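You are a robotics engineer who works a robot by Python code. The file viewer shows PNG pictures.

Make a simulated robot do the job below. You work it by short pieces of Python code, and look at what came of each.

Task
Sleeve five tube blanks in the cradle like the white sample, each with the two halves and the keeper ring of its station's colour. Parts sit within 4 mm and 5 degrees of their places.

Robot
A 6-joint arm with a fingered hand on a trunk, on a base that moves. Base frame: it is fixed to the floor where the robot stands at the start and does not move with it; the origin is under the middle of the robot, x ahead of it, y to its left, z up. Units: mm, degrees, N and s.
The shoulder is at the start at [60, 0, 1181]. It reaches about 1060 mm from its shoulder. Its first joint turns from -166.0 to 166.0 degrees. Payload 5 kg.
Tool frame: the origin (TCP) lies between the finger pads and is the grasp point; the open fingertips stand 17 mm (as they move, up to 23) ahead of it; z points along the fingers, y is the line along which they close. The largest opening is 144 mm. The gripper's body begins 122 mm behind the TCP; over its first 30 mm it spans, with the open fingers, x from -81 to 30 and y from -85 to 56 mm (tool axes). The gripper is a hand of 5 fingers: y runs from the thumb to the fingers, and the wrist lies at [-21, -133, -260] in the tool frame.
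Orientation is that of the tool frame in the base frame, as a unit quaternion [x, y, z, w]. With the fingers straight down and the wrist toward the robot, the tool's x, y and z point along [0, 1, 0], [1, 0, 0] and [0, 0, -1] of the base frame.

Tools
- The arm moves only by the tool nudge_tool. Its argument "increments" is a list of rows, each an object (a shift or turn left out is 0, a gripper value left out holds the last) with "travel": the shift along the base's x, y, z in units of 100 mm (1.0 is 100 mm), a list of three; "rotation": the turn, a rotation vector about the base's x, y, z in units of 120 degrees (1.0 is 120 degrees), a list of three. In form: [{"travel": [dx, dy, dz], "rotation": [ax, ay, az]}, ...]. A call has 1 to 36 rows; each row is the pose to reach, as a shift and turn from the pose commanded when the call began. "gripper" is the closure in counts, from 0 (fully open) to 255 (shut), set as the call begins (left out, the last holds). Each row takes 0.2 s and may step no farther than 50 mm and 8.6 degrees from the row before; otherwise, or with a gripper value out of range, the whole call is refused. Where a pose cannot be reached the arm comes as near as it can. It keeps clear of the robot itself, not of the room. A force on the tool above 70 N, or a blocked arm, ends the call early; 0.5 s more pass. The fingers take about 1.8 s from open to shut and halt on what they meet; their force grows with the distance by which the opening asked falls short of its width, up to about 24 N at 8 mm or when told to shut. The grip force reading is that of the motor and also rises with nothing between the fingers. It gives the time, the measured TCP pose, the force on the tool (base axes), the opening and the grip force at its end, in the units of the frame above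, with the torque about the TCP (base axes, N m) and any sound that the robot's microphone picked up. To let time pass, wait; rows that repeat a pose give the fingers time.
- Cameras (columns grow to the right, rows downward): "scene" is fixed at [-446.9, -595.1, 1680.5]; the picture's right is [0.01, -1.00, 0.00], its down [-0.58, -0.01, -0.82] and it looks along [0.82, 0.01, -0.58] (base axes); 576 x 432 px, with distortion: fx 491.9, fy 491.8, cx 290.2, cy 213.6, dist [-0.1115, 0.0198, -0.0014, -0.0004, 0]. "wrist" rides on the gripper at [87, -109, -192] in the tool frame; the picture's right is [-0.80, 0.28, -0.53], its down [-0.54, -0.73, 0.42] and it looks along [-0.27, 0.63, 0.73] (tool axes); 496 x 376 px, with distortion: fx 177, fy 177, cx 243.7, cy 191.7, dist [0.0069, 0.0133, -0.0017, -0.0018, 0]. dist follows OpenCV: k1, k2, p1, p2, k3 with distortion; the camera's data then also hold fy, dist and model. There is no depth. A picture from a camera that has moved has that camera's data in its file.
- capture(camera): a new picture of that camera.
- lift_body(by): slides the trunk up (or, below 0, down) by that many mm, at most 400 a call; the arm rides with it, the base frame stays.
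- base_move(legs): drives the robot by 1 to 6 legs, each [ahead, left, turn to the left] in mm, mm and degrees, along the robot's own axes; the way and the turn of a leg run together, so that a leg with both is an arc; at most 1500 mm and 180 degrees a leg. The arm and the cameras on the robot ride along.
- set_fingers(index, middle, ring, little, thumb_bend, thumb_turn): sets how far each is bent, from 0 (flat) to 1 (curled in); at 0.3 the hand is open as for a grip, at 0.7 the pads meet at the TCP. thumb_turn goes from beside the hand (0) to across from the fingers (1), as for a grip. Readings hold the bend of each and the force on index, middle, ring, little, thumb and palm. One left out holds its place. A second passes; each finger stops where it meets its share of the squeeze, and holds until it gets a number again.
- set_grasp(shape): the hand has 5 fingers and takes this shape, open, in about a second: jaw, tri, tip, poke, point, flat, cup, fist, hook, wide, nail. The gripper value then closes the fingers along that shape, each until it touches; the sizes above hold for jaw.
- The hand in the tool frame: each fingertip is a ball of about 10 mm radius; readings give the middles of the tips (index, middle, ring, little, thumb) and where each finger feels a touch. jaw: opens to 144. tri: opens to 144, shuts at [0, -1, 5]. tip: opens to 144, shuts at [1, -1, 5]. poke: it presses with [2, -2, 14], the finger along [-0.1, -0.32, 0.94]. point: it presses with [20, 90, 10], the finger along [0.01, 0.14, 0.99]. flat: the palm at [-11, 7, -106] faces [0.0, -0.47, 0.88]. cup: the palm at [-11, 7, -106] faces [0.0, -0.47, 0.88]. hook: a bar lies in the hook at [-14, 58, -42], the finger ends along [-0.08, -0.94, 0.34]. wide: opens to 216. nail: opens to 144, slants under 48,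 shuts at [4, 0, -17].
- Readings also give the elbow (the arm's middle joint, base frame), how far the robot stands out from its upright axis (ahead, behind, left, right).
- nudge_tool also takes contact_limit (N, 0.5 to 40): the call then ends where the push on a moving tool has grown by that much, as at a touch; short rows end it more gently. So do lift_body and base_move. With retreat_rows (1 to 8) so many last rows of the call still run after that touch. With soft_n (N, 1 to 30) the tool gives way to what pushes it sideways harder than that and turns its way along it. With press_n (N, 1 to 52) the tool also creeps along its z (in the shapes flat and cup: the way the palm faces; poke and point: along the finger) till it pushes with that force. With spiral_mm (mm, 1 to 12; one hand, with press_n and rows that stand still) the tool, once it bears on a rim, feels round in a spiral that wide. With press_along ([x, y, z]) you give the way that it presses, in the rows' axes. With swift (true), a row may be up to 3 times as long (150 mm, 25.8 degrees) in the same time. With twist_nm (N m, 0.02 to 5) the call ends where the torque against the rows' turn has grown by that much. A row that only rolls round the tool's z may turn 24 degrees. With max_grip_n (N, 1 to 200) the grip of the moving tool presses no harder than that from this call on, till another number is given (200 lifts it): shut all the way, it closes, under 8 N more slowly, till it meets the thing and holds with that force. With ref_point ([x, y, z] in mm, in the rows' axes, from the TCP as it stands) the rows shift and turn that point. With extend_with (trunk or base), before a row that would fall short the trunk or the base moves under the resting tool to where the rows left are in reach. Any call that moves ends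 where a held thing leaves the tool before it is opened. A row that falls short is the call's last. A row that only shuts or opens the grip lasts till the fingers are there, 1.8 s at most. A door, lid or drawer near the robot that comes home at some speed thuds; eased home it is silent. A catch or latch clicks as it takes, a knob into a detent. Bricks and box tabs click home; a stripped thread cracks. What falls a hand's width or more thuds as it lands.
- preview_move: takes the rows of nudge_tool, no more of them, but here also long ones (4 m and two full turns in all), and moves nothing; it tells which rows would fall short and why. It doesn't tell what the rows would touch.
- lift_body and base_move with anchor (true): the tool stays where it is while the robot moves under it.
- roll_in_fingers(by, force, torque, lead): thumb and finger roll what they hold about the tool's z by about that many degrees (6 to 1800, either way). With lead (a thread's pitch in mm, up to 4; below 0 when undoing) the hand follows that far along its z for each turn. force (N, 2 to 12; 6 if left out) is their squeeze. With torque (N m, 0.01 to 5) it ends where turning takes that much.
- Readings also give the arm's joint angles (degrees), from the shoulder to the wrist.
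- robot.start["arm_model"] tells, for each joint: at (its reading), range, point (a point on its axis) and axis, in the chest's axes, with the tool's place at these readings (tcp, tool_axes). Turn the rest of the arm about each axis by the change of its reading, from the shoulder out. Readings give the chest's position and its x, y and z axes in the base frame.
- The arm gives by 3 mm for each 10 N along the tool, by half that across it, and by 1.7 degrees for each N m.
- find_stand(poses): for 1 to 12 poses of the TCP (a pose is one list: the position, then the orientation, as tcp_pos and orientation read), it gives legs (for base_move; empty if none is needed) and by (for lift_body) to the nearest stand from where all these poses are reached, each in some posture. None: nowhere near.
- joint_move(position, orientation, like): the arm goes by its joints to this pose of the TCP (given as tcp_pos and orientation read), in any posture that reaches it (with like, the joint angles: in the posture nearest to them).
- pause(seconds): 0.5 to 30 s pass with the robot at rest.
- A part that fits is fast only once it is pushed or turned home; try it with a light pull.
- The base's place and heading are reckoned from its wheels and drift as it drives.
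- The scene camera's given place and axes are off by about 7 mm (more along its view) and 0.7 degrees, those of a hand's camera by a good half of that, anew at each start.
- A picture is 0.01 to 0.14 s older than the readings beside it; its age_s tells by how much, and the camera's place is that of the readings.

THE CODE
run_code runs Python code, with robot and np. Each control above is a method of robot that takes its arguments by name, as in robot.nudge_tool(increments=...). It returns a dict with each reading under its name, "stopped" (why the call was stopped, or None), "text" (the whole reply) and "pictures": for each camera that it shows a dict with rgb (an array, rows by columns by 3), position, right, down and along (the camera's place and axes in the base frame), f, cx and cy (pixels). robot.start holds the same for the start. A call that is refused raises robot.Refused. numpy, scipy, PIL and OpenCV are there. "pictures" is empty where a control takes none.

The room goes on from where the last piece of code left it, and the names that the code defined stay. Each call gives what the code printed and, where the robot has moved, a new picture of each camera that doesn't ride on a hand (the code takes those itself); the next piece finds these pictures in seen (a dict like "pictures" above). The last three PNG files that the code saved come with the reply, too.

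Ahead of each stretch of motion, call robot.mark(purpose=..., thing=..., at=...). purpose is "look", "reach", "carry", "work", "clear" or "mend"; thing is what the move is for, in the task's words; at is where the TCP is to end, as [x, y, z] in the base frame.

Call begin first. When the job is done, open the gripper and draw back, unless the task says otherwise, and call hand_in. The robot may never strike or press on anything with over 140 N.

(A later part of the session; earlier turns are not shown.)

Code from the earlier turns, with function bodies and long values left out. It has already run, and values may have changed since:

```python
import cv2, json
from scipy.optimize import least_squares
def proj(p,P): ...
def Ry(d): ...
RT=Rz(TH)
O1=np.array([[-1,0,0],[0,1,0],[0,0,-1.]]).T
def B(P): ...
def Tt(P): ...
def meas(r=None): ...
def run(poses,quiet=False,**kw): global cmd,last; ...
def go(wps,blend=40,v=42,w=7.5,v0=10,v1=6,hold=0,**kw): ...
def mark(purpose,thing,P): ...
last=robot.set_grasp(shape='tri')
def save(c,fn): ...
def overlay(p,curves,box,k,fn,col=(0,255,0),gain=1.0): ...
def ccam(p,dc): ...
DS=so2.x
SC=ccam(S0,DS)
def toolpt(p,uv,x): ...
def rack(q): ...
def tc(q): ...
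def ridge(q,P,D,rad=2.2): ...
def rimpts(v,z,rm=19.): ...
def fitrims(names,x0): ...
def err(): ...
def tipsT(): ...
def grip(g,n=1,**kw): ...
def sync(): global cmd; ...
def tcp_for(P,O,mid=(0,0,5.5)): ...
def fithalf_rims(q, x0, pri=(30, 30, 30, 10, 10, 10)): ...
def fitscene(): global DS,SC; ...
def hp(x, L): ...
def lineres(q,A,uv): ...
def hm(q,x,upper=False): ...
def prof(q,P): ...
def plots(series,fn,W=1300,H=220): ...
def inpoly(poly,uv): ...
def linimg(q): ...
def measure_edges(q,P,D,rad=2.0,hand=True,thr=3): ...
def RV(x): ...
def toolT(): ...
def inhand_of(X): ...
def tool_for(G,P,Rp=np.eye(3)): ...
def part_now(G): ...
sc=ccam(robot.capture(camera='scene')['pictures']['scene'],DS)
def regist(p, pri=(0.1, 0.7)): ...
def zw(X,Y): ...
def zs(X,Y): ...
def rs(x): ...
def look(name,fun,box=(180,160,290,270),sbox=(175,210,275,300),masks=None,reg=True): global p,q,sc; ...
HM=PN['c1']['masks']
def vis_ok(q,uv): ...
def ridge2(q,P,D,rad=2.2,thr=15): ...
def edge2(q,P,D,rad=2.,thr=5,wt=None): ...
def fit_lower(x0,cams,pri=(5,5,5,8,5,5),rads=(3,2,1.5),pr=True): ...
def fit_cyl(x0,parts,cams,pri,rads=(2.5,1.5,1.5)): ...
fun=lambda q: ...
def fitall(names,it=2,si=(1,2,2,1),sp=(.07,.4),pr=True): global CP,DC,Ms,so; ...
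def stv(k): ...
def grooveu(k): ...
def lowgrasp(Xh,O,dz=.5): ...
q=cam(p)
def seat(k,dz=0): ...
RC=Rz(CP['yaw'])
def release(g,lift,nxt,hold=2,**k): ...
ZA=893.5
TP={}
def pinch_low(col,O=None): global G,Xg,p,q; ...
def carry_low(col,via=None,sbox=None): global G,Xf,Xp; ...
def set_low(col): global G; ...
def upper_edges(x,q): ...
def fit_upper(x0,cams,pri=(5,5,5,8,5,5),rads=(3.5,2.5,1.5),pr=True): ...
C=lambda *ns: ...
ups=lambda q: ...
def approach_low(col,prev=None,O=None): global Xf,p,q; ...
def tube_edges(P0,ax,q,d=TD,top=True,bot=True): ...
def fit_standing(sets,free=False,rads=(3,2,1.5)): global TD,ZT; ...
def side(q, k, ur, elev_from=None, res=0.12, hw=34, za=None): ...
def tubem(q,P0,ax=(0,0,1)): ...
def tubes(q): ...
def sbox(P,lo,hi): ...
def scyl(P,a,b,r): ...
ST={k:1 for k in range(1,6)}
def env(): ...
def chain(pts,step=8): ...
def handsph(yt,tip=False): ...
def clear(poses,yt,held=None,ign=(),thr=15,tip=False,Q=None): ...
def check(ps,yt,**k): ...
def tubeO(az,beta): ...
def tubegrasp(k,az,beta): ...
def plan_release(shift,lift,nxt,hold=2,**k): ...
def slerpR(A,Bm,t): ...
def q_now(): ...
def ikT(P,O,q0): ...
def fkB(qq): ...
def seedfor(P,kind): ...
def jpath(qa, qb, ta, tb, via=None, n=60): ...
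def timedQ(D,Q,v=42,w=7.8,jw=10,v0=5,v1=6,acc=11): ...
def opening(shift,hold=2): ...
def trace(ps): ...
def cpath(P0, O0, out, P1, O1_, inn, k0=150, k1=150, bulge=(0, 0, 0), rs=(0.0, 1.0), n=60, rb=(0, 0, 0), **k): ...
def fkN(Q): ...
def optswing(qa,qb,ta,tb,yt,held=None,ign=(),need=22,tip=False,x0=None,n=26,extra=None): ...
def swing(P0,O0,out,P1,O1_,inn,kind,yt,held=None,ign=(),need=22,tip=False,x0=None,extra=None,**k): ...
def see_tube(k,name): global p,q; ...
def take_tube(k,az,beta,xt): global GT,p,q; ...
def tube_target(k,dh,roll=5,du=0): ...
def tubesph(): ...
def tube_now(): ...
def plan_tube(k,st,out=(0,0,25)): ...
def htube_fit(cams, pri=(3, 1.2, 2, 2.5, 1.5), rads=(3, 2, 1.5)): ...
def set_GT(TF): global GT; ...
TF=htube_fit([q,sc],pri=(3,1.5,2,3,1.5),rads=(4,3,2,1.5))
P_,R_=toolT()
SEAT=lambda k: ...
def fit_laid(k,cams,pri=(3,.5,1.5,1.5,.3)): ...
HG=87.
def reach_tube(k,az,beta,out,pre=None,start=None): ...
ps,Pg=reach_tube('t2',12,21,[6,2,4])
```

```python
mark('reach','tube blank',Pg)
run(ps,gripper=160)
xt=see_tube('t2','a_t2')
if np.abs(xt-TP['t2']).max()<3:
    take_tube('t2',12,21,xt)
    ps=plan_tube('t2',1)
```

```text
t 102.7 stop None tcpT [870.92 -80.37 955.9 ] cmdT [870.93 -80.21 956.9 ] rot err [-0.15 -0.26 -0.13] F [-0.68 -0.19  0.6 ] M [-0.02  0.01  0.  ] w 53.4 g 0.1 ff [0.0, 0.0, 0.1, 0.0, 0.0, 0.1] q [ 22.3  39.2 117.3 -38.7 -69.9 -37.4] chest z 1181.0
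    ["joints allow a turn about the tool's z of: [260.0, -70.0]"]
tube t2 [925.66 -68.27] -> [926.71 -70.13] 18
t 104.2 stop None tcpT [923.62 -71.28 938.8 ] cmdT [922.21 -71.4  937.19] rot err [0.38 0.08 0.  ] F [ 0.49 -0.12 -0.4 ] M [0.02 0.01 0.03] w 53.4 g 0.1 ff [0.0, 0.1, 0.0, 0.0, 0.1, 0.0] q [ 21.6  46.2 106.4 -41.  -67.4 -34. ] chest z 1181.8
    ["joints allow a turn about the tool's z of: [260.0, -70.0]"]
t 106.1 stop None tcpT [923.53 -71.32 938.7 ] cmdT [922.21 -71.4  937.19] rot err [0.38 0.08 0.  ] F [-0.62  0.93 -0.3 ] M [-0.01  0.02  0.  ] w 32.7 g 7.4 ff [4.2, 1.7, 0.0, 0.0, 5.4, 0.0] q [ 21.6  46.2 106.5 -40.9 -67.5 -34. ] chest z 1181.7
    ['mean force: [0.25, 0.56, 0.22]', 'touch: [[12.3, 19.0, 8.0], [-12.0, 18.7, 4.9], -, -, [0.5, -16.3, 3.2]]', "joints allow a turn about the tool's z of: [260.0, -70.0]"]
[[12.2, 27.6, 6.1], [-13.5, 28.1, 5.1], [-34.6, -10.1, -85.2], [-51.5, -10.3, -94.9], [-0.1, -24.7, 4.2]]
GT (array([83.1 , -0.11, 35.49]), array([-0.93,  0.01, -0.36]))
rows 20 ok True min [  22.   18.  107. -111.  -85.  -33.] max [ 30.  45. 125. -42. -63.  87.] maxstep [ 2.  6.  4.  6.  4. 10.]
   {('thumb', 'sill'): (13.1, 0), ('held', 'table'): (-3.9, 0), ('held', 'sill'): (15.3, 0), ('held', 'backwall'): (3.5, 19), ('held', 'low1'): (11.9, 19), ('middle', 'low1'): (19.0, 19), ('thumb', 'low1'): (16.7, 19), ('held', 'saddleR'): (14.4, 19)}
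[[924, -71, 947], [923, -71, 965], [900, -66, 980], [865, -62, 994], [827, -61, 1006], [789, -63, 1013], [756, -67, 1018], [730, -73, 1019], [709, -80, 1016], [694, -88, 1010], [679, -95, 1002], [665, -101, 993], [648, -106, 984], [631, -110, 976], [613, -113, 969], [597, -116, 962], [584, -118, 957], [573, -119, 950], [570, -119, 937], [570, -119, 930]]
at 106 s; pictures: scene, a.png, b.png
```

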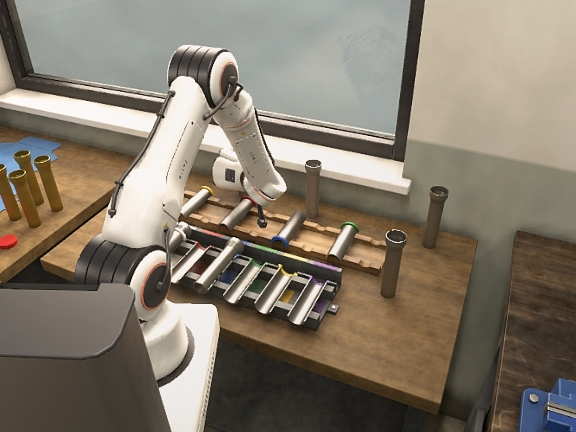

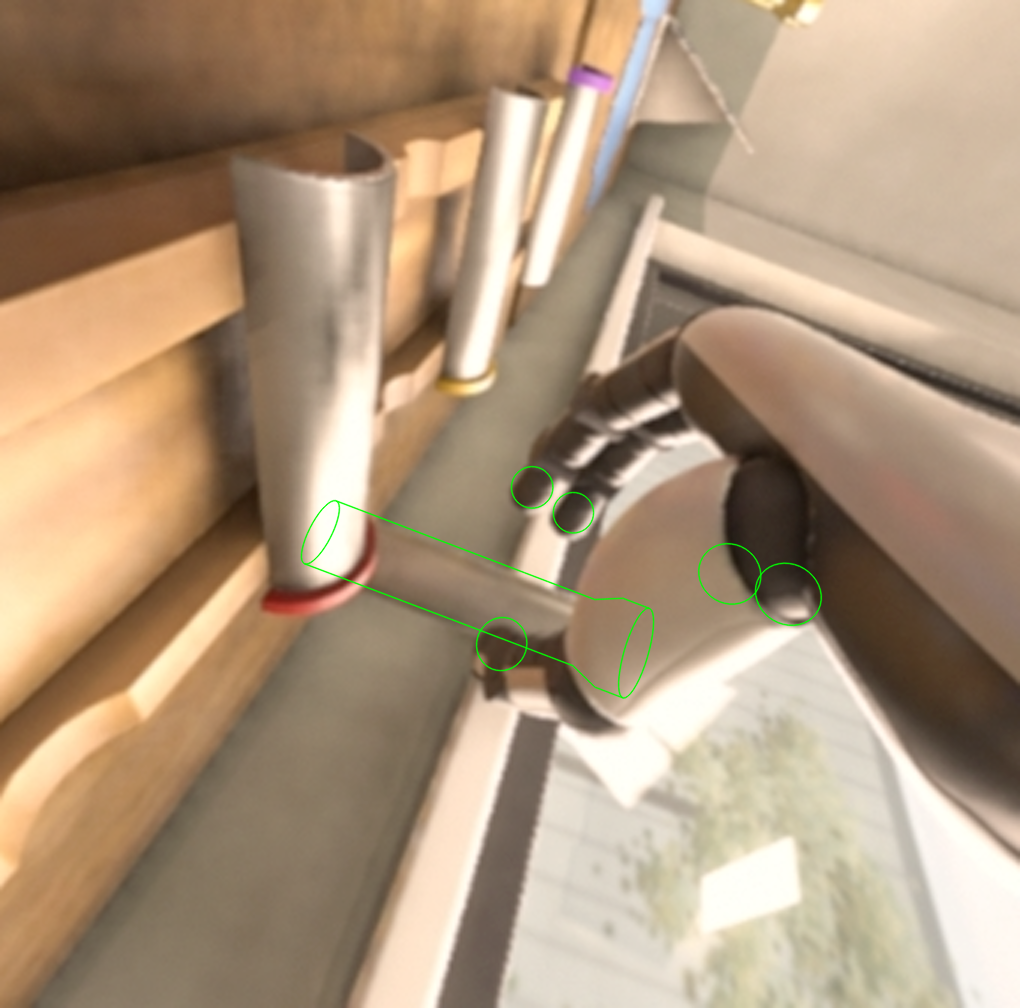

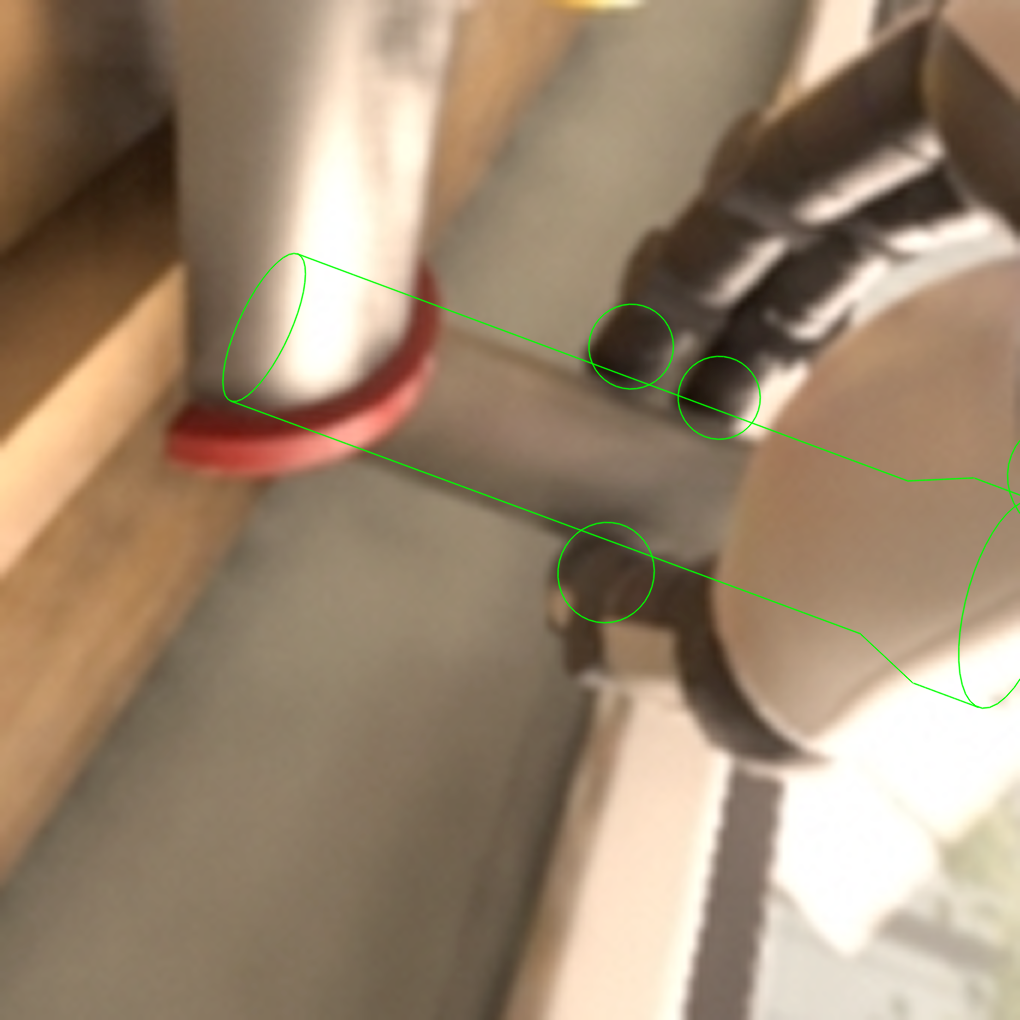

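```python
def carry_tube(k,st,ps):
    global TF
    mark('carry','tube blank',tube_target(st,0)[0])
    run(ps,max_grip_n=13)
    v=stv(st);cx,cy=proj(SC,B([565,v,915]))[0].round().astype(int)
    look('e_'+k,lambda q:[],sbox=None,masks=HM)
    P_,R_=meas();th=proj(sc,np.array([P_+R_@np.array(t) for t in[(0,-26,12),(0,-36,-24),(0,-40,-60),(5,-40,-110)]]))
    sc['xm']=[cv2.convexHull(np.concatenate([th+d for d in[(-5,0),(7,0),(0,4),(0,-4)]]).astype(np.float32))[:,0]]
    TF=htube_fit([q,sc],pri=(3,1.5,2.5,4,1.5),rads=(5,4,3,2,1.5))
    overlay(q,tubem(q,*TF),(140,160,270,270),8,'a.png',gain=1.3);overlay(sc,tubem(sc,*TF),(cx-40,cy-40,cx+40,cy+40),11,'b.png',gain=1.3)
GT=(GT[0]+[0,1.4,3],GT[1]);ps=plan_tube('t2',1)
carry_tube('t2',1,ps)
```

```text
rows 20 ok True min [  22.   18.  107. -111.  -86.  -33.] max [ 31.  45. 127. -42. -64.  87.] maxstep [ 2.  6.  5.  5.  4. 10.]
   {('thumb', 'sill'): (13.1, 0), ('held', 'table'): (-5.0, 0), ('held', 'sill'): (12.8, 0), ('held', 'backwall'): (3.5, 19), ('held', 'low1'): (11.9, 19), ('thumb', 'low1'): (19.7, 19), ('held', 'saddleR'): (14.4, 19)}
[[924, -71, 947], [923, -71, 965], [901, -69, 981], [865, -67, 995], [827, -67, 1006], [789, -68, 1013], [755, -72, 1018], [728, -77, 1020], [707, -83, 1020], [692, -91, 1015], [679, -98, 1007], [665, -105, 998], [650, -110, 988], [633, -114, 979], [616, -117, 972], [599, -119, 965], [585, -120, 959], [574, -121, 952], [571, -121, 940], [571, -121, 932]]
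t 110.5 stop None tcpT [ 569.93 -120.71  931.4 ] cmdT [ 570.77 -120.9   932.47] rot err [-0.08  0.25  0.24] F [ 0.22 -0.01 -2.3 ] M [-0.    0.01  0.01] w 30.5 g 12.8 ff [6.2, 5.0, 0.0, 0.1, 11.6, 0.0] q [  24.2   28.7  117.  -111.7  -77.9   86.1] chest z 1181.7
    ['touch: [[11.3, 17.5, 7.3], [-12.0, 18.5, 4.1], -, -, [-0.5, -16.8, 4.9]]', "joints allow a turn about the tool's z of: [70.0, -160.0]"]
regist e_t2 70 [ 0.08 -0.15 -0.15 -0.67 -0.06 -0.18] shiftT [-0.65 -0.25  0.01]
tube delta [ 2.13 -2.39 -2.4  -0.37  1.13] sd [0.41 0.72 1.09 1.14 0.75] [19, 28] -> [ 480.68 -122.57  922.86] [1.   0.02 0.  ]
at 110 s; pictures: scene, a.png, b.png
```

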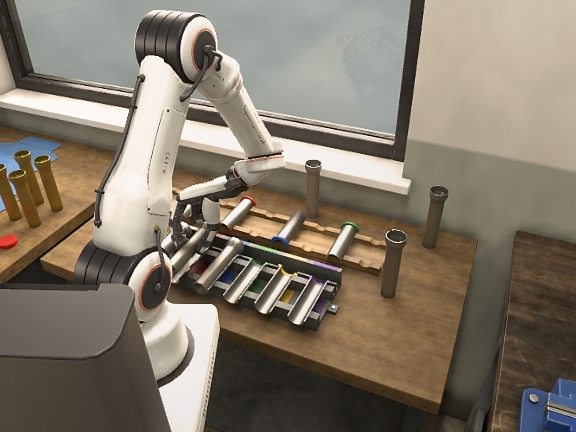

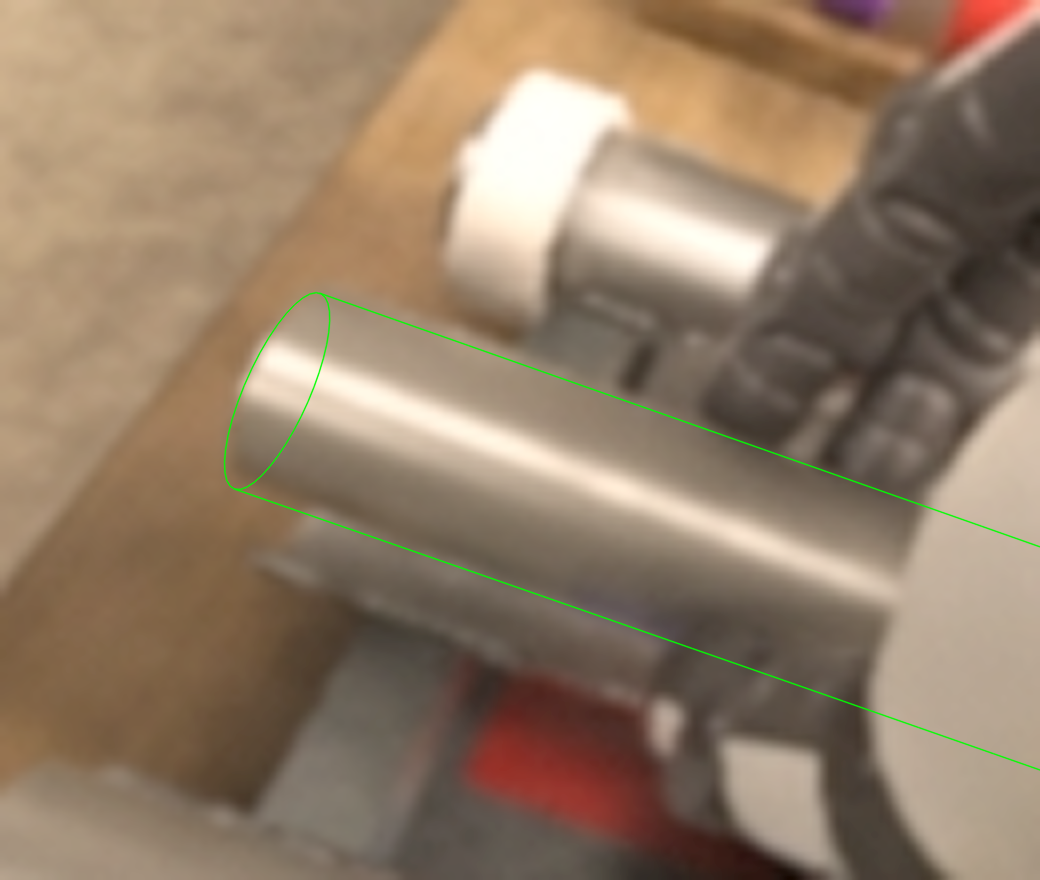

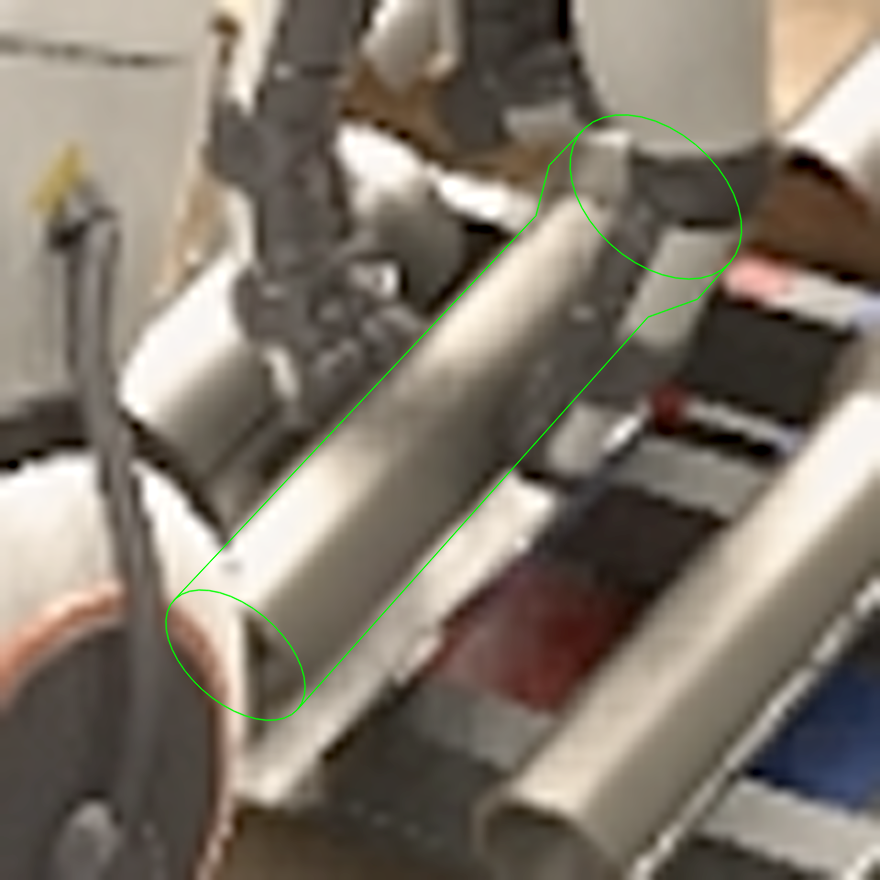

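```python
def touches():
    l=[x for x in last['text'].split('\n') if x.startswith('touch')]
    return eval(l[0][6:].replace('-,','None,').replace('-]','None]')) if l else [None]*5
def lower_tube(st):
    global GT
    set_GT(TF);t=touches()
    if t[0] and t[1] and t[4]:
        y=((t[0][1]+t[1][1])/2+t[4][1])/2;ym=GT[0][1]-GT[0][0]/GT[1][0]*GT[1][1];print('y touch',y,'cam',ym);GT=(GT[0]+[0,.7*(y-ym),0],GT[1])
    sync();dh0=tube_now()[0][2]-ZA
    P,O=tube_target(st,8,du=.5);tips=np.array(last['fingertips'])[[0,1,4]]@O.T+P
    dh=8+max(905.5-tips[:2,2].min(),904.-tips[2,2]);dh=max(dh,1.);print('dh',dh0,dh)
    go([tube_target(st,max(dh0,30),du=-1.8),tube_target(st,19,du=-1.8),tube_target(st,dh,du=.5)],blend=1.5,v=7,w=2.5,contact_limit=3)
    print(tube_now(),tipsT())
    cx,cy=proj(SC,B([565,stv(st),905]))[0].round().astype(int)
    look('f_%d'%st,lambda q:tubem(q,*tube_now()),box=(140,160,270,270),sbox=(cx-40,cy-40,cx+40,cy+40),masks=HM)
lower_tube(1)
```

```text
y touch 0.5999999999999996 cam -0.7258326579091703
dh 29.444409078861895 10.532236861007732
t 111.7 stop None tcpT [ 569.56 -119.35  912.9 ] cmdT [ 569.17 -119.47  912.31] rot err [-0.19 -0.24 -0.06] F [-2.7  -0.29 -2.9 ] M [-0.    0.01  0.02] w 30.5 g 13.3 ff [5.8, 5.1, 0.0, 0.0, 11.4, 0.1] q [  24.4   30.8  117.5 -111.   -75.2   83.6] chest z 1181.8
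    ['touch: [[11.7, 17.5, 6.0], [-12.2, 17.8, 4.3], -, -, [1.4, -16.4, 5.7]]', "joints allow a turn about the tool's z of: [70.0, -160.0]"]
(array([ 480.34, -118.07,  904.25]), array([ 1., -0.,  0.])) [[ 557.36  -93.12  914.52]
 [ 580.89  -93.51  906.06]
 [ 566.6  -143.89  907.28]]
regist f_1 66 [ 0.04 -0.05 -0.29 -0.29  0.26  0.45] shiftT [-0.17  0.07 -0.57]
at 112 s; pictures: scene, a.png, b.png
```

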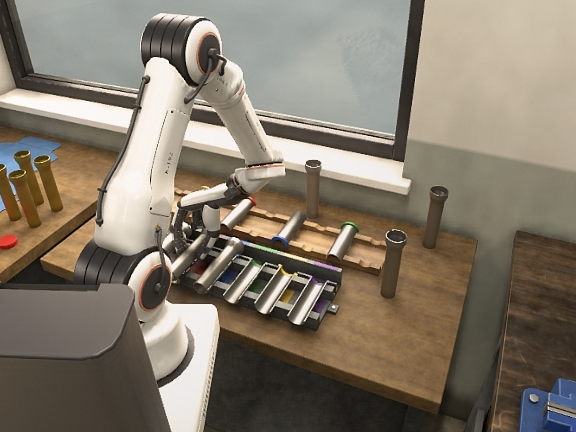

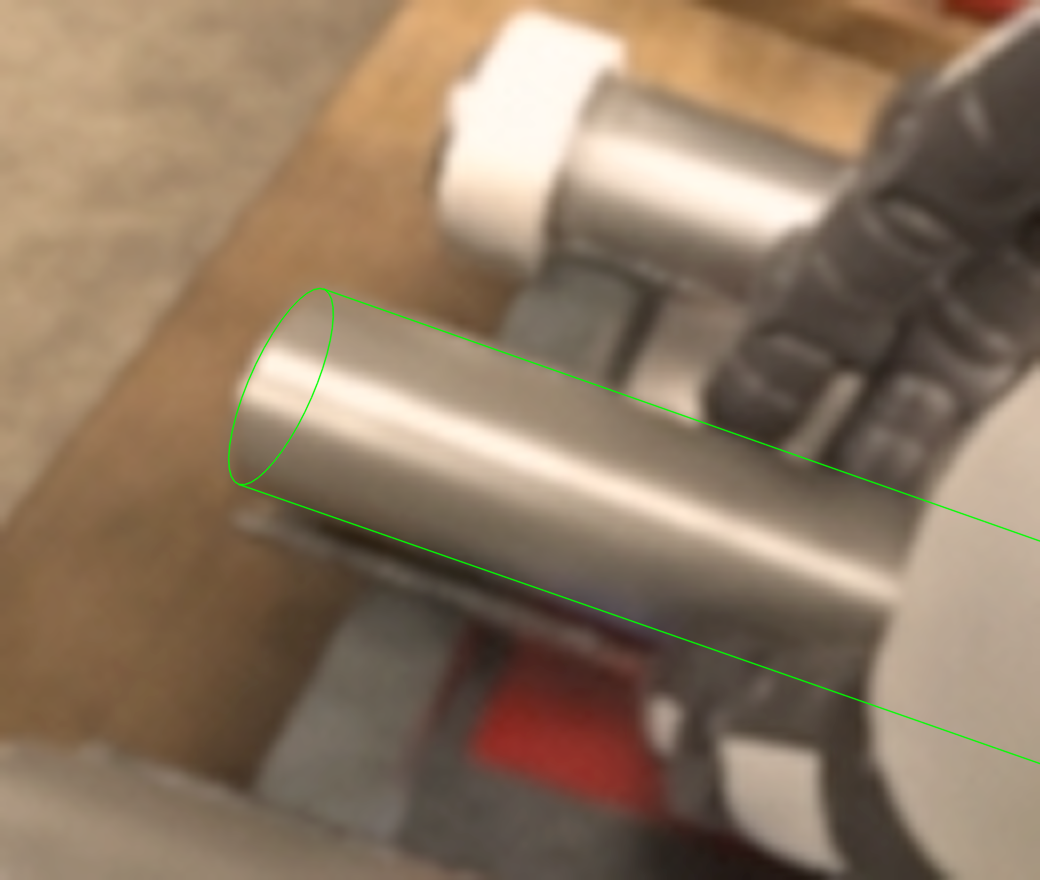

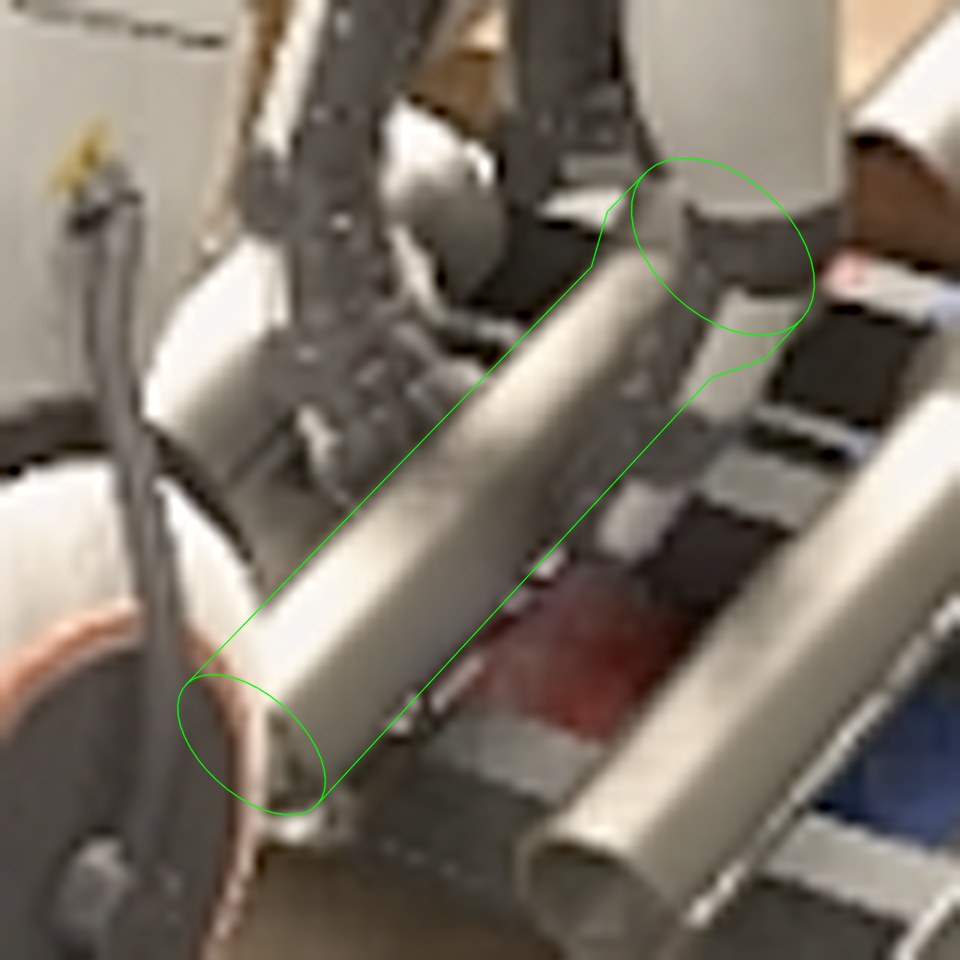

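```python
ST[1]=2
pre,P_,R_=opening([-.5,0,-1])
ps,Pg=reach_tube('t3',12,21,[0,0,30],pre,(P_,R_))
```

```text
rows 20 ok True min [  25.   25.  109. -111.  -84.  -24.] max [ 52.  43. 118. -64. -75.  87.] maxstep [3. 2. 2. 5. 2. 9.]
   {('index', 'low1'): (14.5, 1), ('index', 'tube1'): (13.0, 1), ('index', 'sleeve0'): (16.5, 1), ('middle', 'saddleR'): (15.0, 1), ('middle', 'low1'): (8.2, 1), ('middle', 'tube1'): (9.7, 1), ('middle', 'sleeve0'): (5.6, 1), ('middle', 'tube0'): (9.4, 1), ('curled', 'tube1'): (18.2, 1), ('thumb', 'low1'): (7.4, 1), ('thumb', 'tube1'): (9.9, 1), ('thumb', 'low2'): (12.8, 1), ('thumb', 'tube2'): (14.8, 1)}
[[569, -119, 912], [569, -119, 912], [569, -119, 920], [569, -119, 938], [582, -124, 953], [603, -134, 959], [626, -145, 963], [649, -158, 966], [672, -172, 968], [695, -189, 969], [717, -206, 969], [739, -224, 968], [759, -243, 966], [779, -261, 965], [797, -280, 964], [813, -295, 963], [826, -307, 963], [838, -315, 962], [850, -317, 959], [857, -315, 957]]
final {('camera', 'backwall'): (18.1, 0), ('camera', 'Ugreen'): (20.1, 2)}
at 112 s; pictures: none, as the robot has not moved
```

```python
mark('reach','tube blank',Pg)
run(ps,gripper=160)
sc=ccam(robot.capture(camera='scene')['pictures']['scene'],DS)
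overlay(sc,tubem(sc,*SEAT(1))+tubem(sc,*SEAT(2)),(150,210,260,305),10,'c.png',gain=1.2)
xt=see_tube('t3','a_t3')
if np.abs(xt-TP['t3']).max()<3:
    take_tube('t3',12,21,xt)
```

```text
t 117.9 stop None tcpT [ 855.4  -314.61  956.  ] cmdT [ 856.59 -315.21  956.9 ] rot err [0.19 0.02 0.29] F [ 0.22  0.75 -0.5 ] M [0.04 0.02 0.01] w 53.0 g 0.1 ff [0.0, 0.0, 0.1, 0.1, 0.1, 0.1] q [ 50.8  42.7 109.5 -63.8 -83.2 -23.9] chest z 1180.2
    ["joints allow a turn about the tool's z of: [250.0, -100.0]"]
tube t3 [ 911.32 -303.27] -> [ 911.2  -303.21] 25
t 119.3 stop None tcpT [ 905.53 -305.86  938.2 ] cmdT [ 906.69 -304.48  937.19] rot err [-0.11 -0.08 -0.07] F [-0.08 -0.58  0.5 ] M [-0.01  0.02  0.01] w 53.0 g 0.0 ff [0.0, 0.1, 0.0, 0.0, 0.0, 0.0] q [ 47.2  48.6 100.7 -62.7 -80.2 -22.3] chest z 1180.2
    ["joints allow a turn about the tool's z of: [250.0, -100.0]"]
t 121.0 stop None tcpT [ 905.51 -305.55  938.3 ] cmdT [ 906.69 -304.48  937.19] rot err [-0.11 -0.08 -0.07] F [-0.33  0.51 -0.1 ] M [-0.    0.03 -0.01] w 32.1 g 6.7 ff [3.4, 3.2, 0.0, 0.0, 6.0, 0.0] q [ 47.2  48.6 100.7 -62.7 -80.2 -22.3] chest z 1180.2
    ['mean force: [0.05, 0.29, 0.19]', 'touch: [[12.4, 17.7, 7.6], [-11.8, 17.4, 4.5], -, -, [-0.2, -18.3, 5.6]]', "joints allow a turn about the tool's z of: [250.0, -100.0]"]
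[[11.9, 25.9, 6.3], [-11.9, 26.2, 4.8], [-35.4, -10.0, -85.1], [-50.9, -10.1, -93.8], [-0.7, -27.1, 3.6]]
GT (array([81.79,  1.3 , 37.79]), array([-0.93, -0.  , -0.36]))
at 121 s; pictures: scene, c.png, a.png, b.png
```

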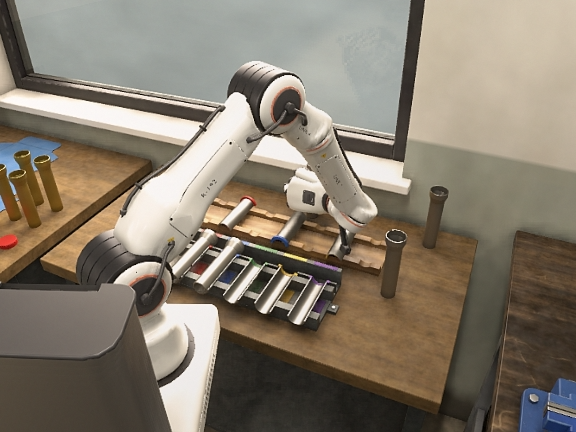

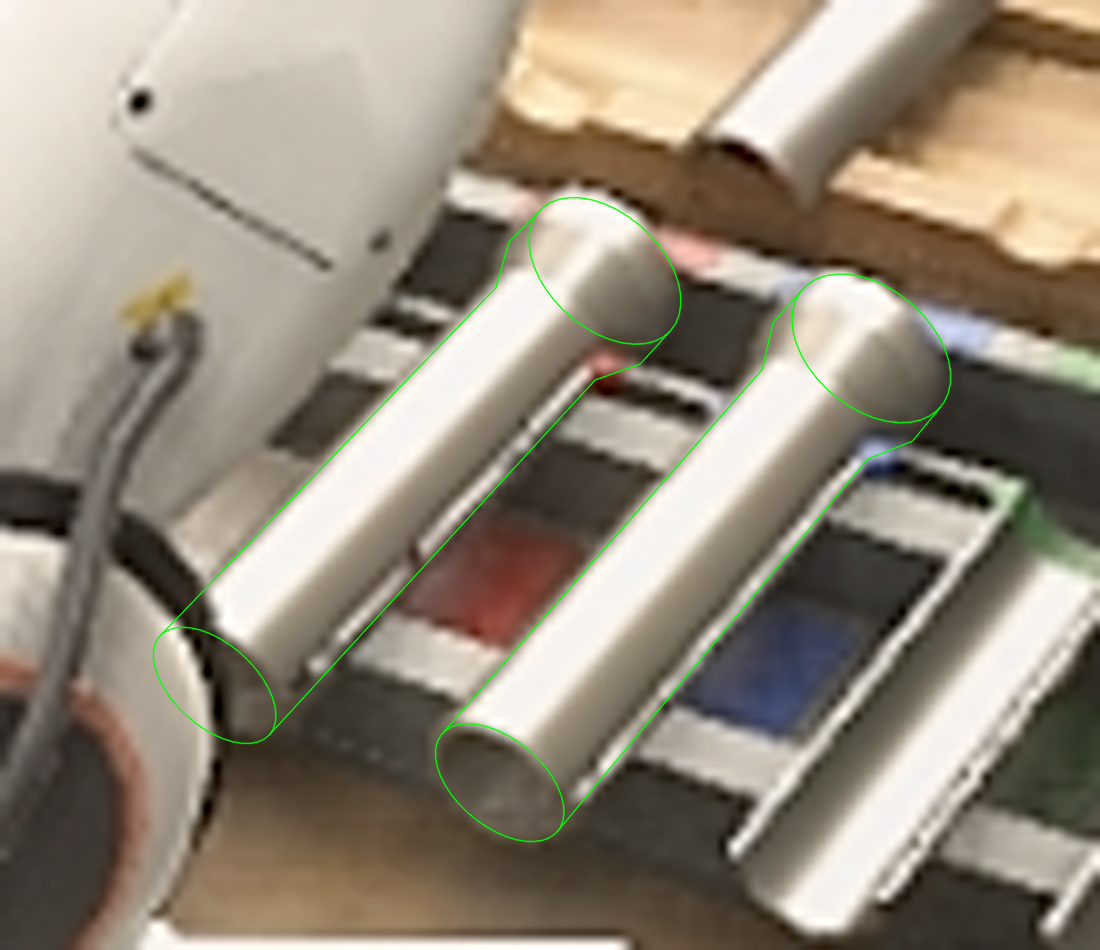

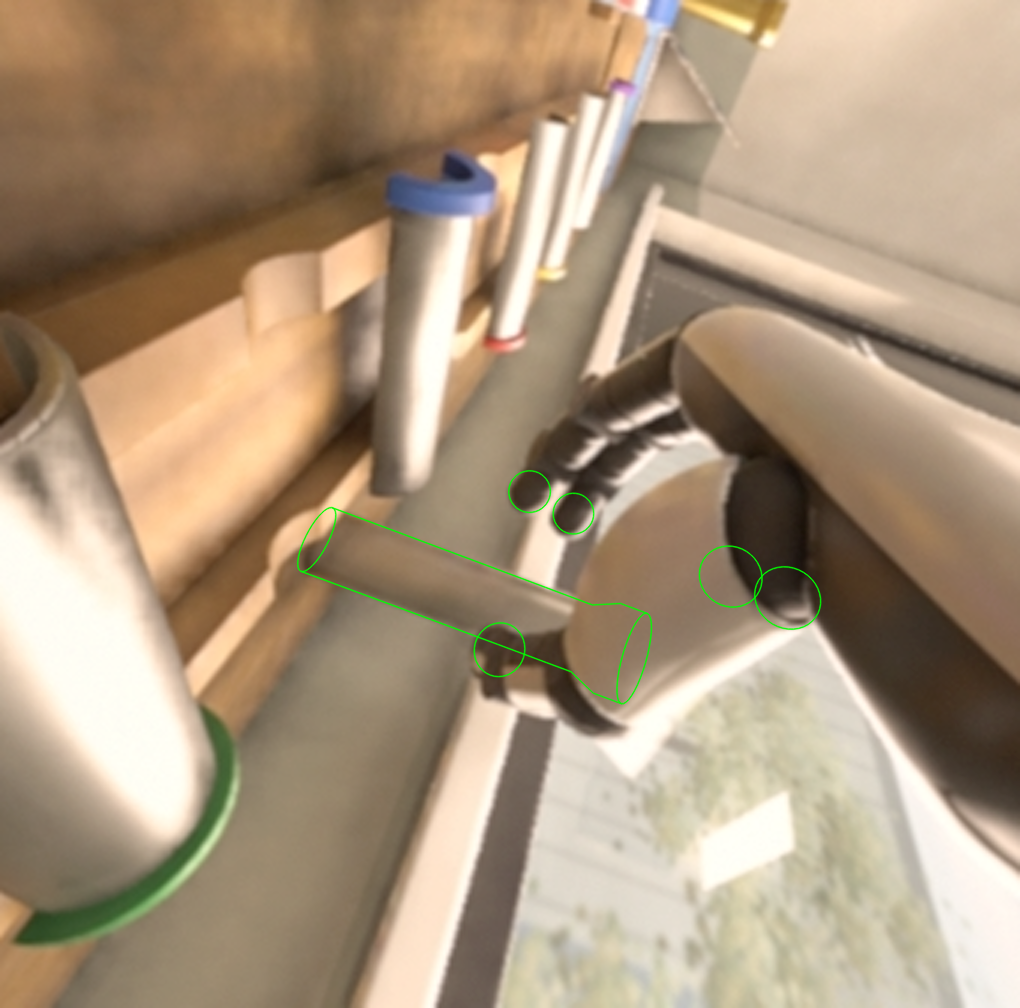

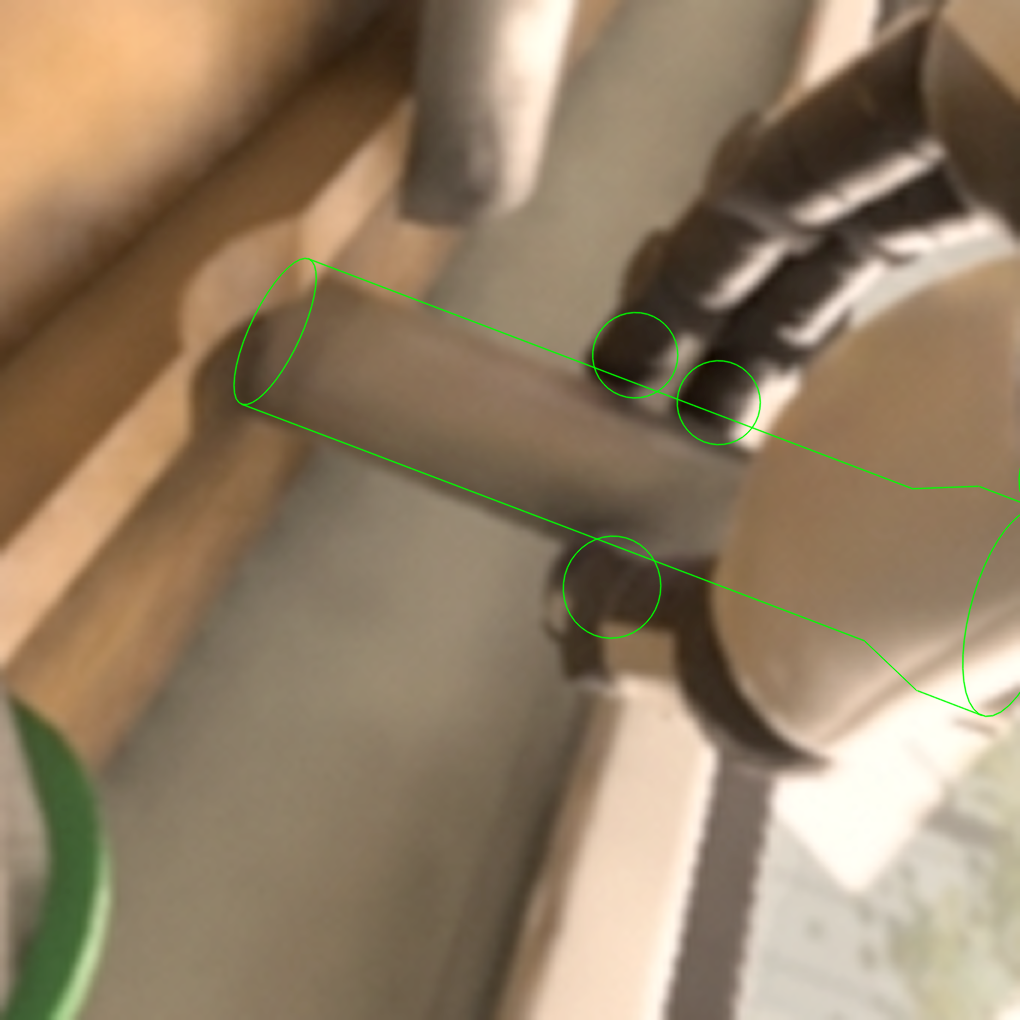

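```python
t=touches();GT=(GT[0]+[0,((t[0][1]+t[1][1])/2+t[4][1])/2-GT[0][1],2],GT[1])
def plan_tube(k,st,out=(0,0,25)):
    TP.pop(k,None);sync();P_,R_=toolT();Pt,Ot=tube_target(st,36,du=-2.5)
    ps=swing(P_,R_,out,Pt,Ot,[0,0,-10],'O1',26,held=tubesph(),need=25,w=7)
    ok,_=check(ps,26,held=tubesph(),thr=20);trace(ps);assert ok;return ps
ps=plan_tube('t3',3)
carry_tube('t3',3,ps)
```

```text
rows 19 ok True min [  43.   26.  101. -120.  -92.  -21.] max [ 51.  47. 112. -63. -80.  84.] maxstep [ 1.  3.  1.  6.  2. 10.]
   {('held', 'table'): (-4.3, 0), ('held', 'backwall'): (7.4, 18), ('held', 'saddleR'): (16.7, 18), ('held', 'low3'): (13.5, 18)}
[[906, -306, 947], [905, -306, 966], [897, -312, 991], [878, -317, 1009], [854, -319, 1019], [830, -318, 1022], [806, -316, 1020], [782, -313, 1017], [758, -309, 1011], [733, -304, 1005], [708, -300, 999], [683, -295, 992], [657, -290, 985], [631, -286, 978], [607, -283, 971], [588, -280, 965], [573, -279, 957], [567, -279, 945], [567, -279, 937]]
t 125.2 stop None tcpT [ 567.6  -277.63  936.  ] cmdT [ 567.17 -278.61  937.44] rot err [0.14 0.12 0.06] F [-0.22 -0.75 -3.4 ] M [0.01 0.   0.  ] w 31.6 g 12.5 ff [4.9, 6.3, 0.0, 0.1, 11.5, 0.1] q [  42.6   31.   111.9 -120.2  -89.5   83.3] chest z 1180.1
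    ['touch: [[10.8, 16.8, 6.5], [-13.1, 18.2, 3.9], -, -, [-1.0, -18.3, 4.8]]', "joints allow a turn about the tool's z of: [90.0, -140.0]"]
regist e_t3 91 [ 0.09 -0.05 -0.09 -0.31 -0.07 -0.4 ] shiftT [-0.31 -0.31  0.26]
tube delta [ 3.57 -1.5  -0.47 -0.04  0.22] sd [0.36 0.82 1.4  1.35 0.8 ] [22, 31] -> [ 480.54 -279.2   927.73] [ 1.  0. -0.]
at 125 s; pictures: scene, a.png, b.png
```

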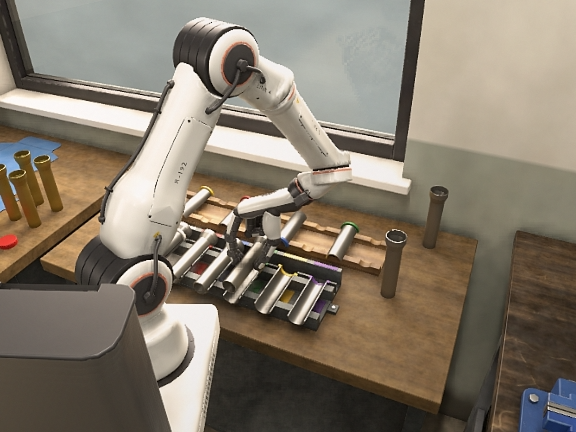

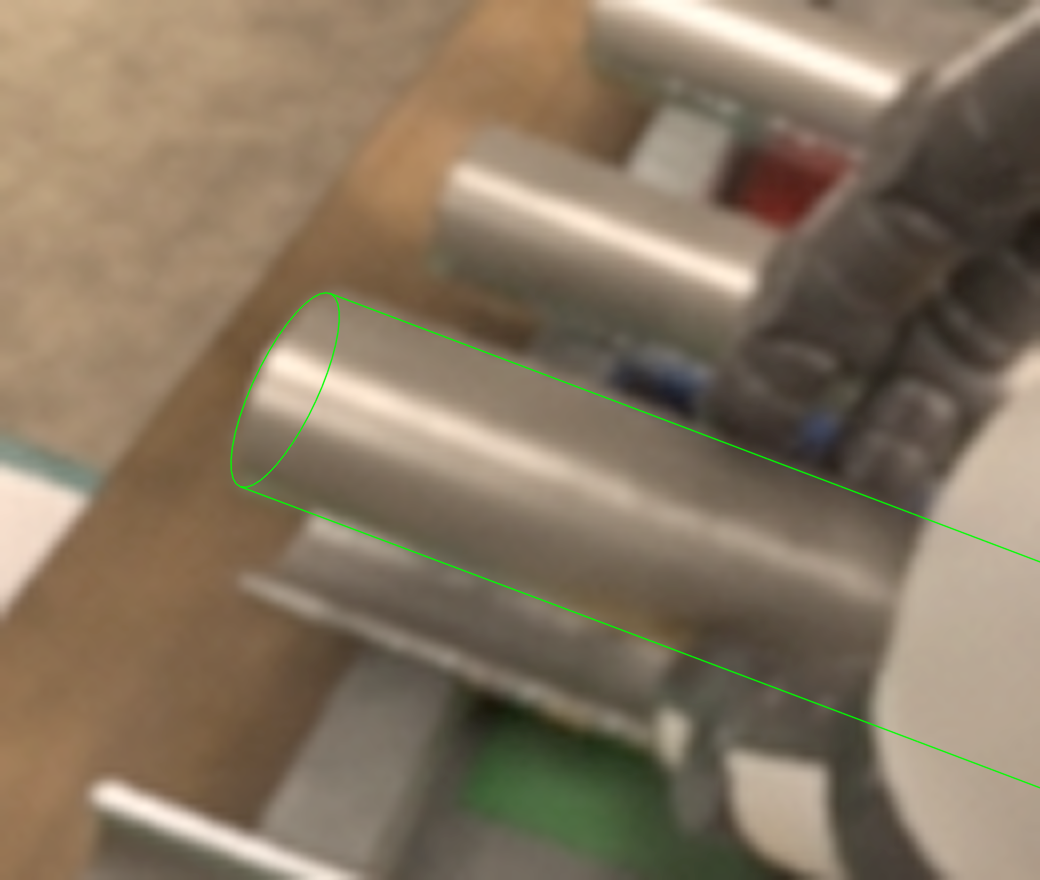

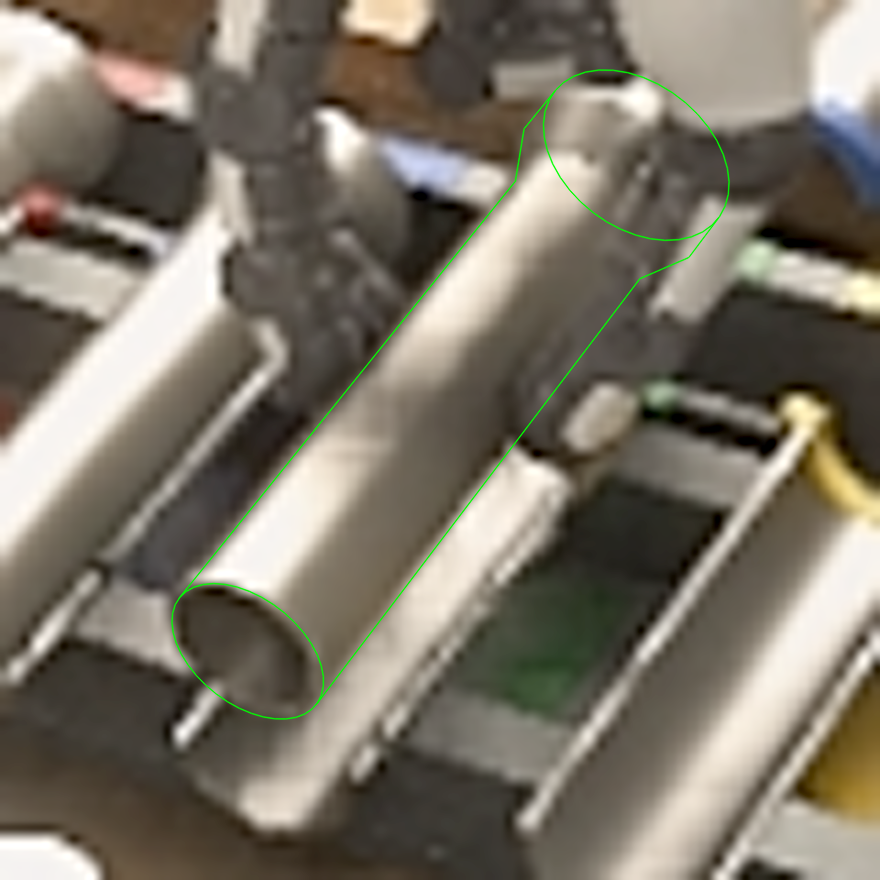

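```python
def lower_tube(st):
    global GT
    set_GT(TF);t=touches()
    if t[0] and t[1] and t[4]:
        y=((t[0][1]+t[1][1])/2+t[4][1])/2;ym=GT[0][1]-GT[0][0]/GT[1][0]*GT[1][1];print('y touch',y,'cam',ym);GT=(GT[0]+[0,.7*(y-ym),0],GT[1])
    sync();dh0=tube_now()[0][2]-ZA
    P,O=tube_target(st,8,du=0);tips=np.array(last['fingertips'])[[0,1,4]]@O.T+P
    dh=8+max(905.2-tips[:2,2].min(),904.-tips[2,2]);dh=max(dh,1.);print('dh',dh0,dh)
    go([tube_target(st,max(dh0-2,31.5),du=-2.5),tube_target(st,20,du=-2.5),tube_target(st,dh,du=0)],blend=1.5,v=7,w=2.5,contact_limit=3)
    print(tube_now(),tipsT())
    cx,cy=proj(SC,B([565,stv(st),905]))[0].round().astype(int)
    look('f_%d'%st,lambda q:tubem(q,*tube_now()),box=(140,160,270,270),sbox=(cx-40,cy-40,cx+40,cy+40),masks=HM)
lower_tube(3)
```

```text
y touch -0.40000000000000036 cam -2.0993964765877804
dh 34.334840481397805 10.223726532402566
t 126.7 stop None tcpT [ 567.74 -278.44  914.2 ] cmdT [ 566.11 -278.3   912.02] rot err [ 0.05 -0.05  0.29] F [ 0.21 -0.24 -3.5 ] M [0.03 0.01 0.  ] w 31.6 g 13.2 ff [5.0, 6.3, 0.0, 0.0, 11.4, 0.1] q [  42.8   33.7  111.9 -120.9  -86.7   80.4] chest z 1180.1
    ['touch: [[11.8, 16.8, 6.6], [-13.3, 18.0, 4.4], -, -, [-1.2, -17.8, 3.7]]', "joints allow a turn about the tool's z of: [80.0, -130.0]"]
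(array([ 480.69, -278.86,  905.83]), array([1., 0., 0.])) [[ 554.67 -254.08  915.56]
 [ 577.95 -252.33  907.42]
 [ 566.72 -303.36  907.56]]
regist f_3 90 [ 0.12 -0.07 -0.11 -0.72  0.74  0.63] shiftT [-0.41 -0.25 -1.1 ]
at 127 s; pictures: scene, a.png, b.png
```

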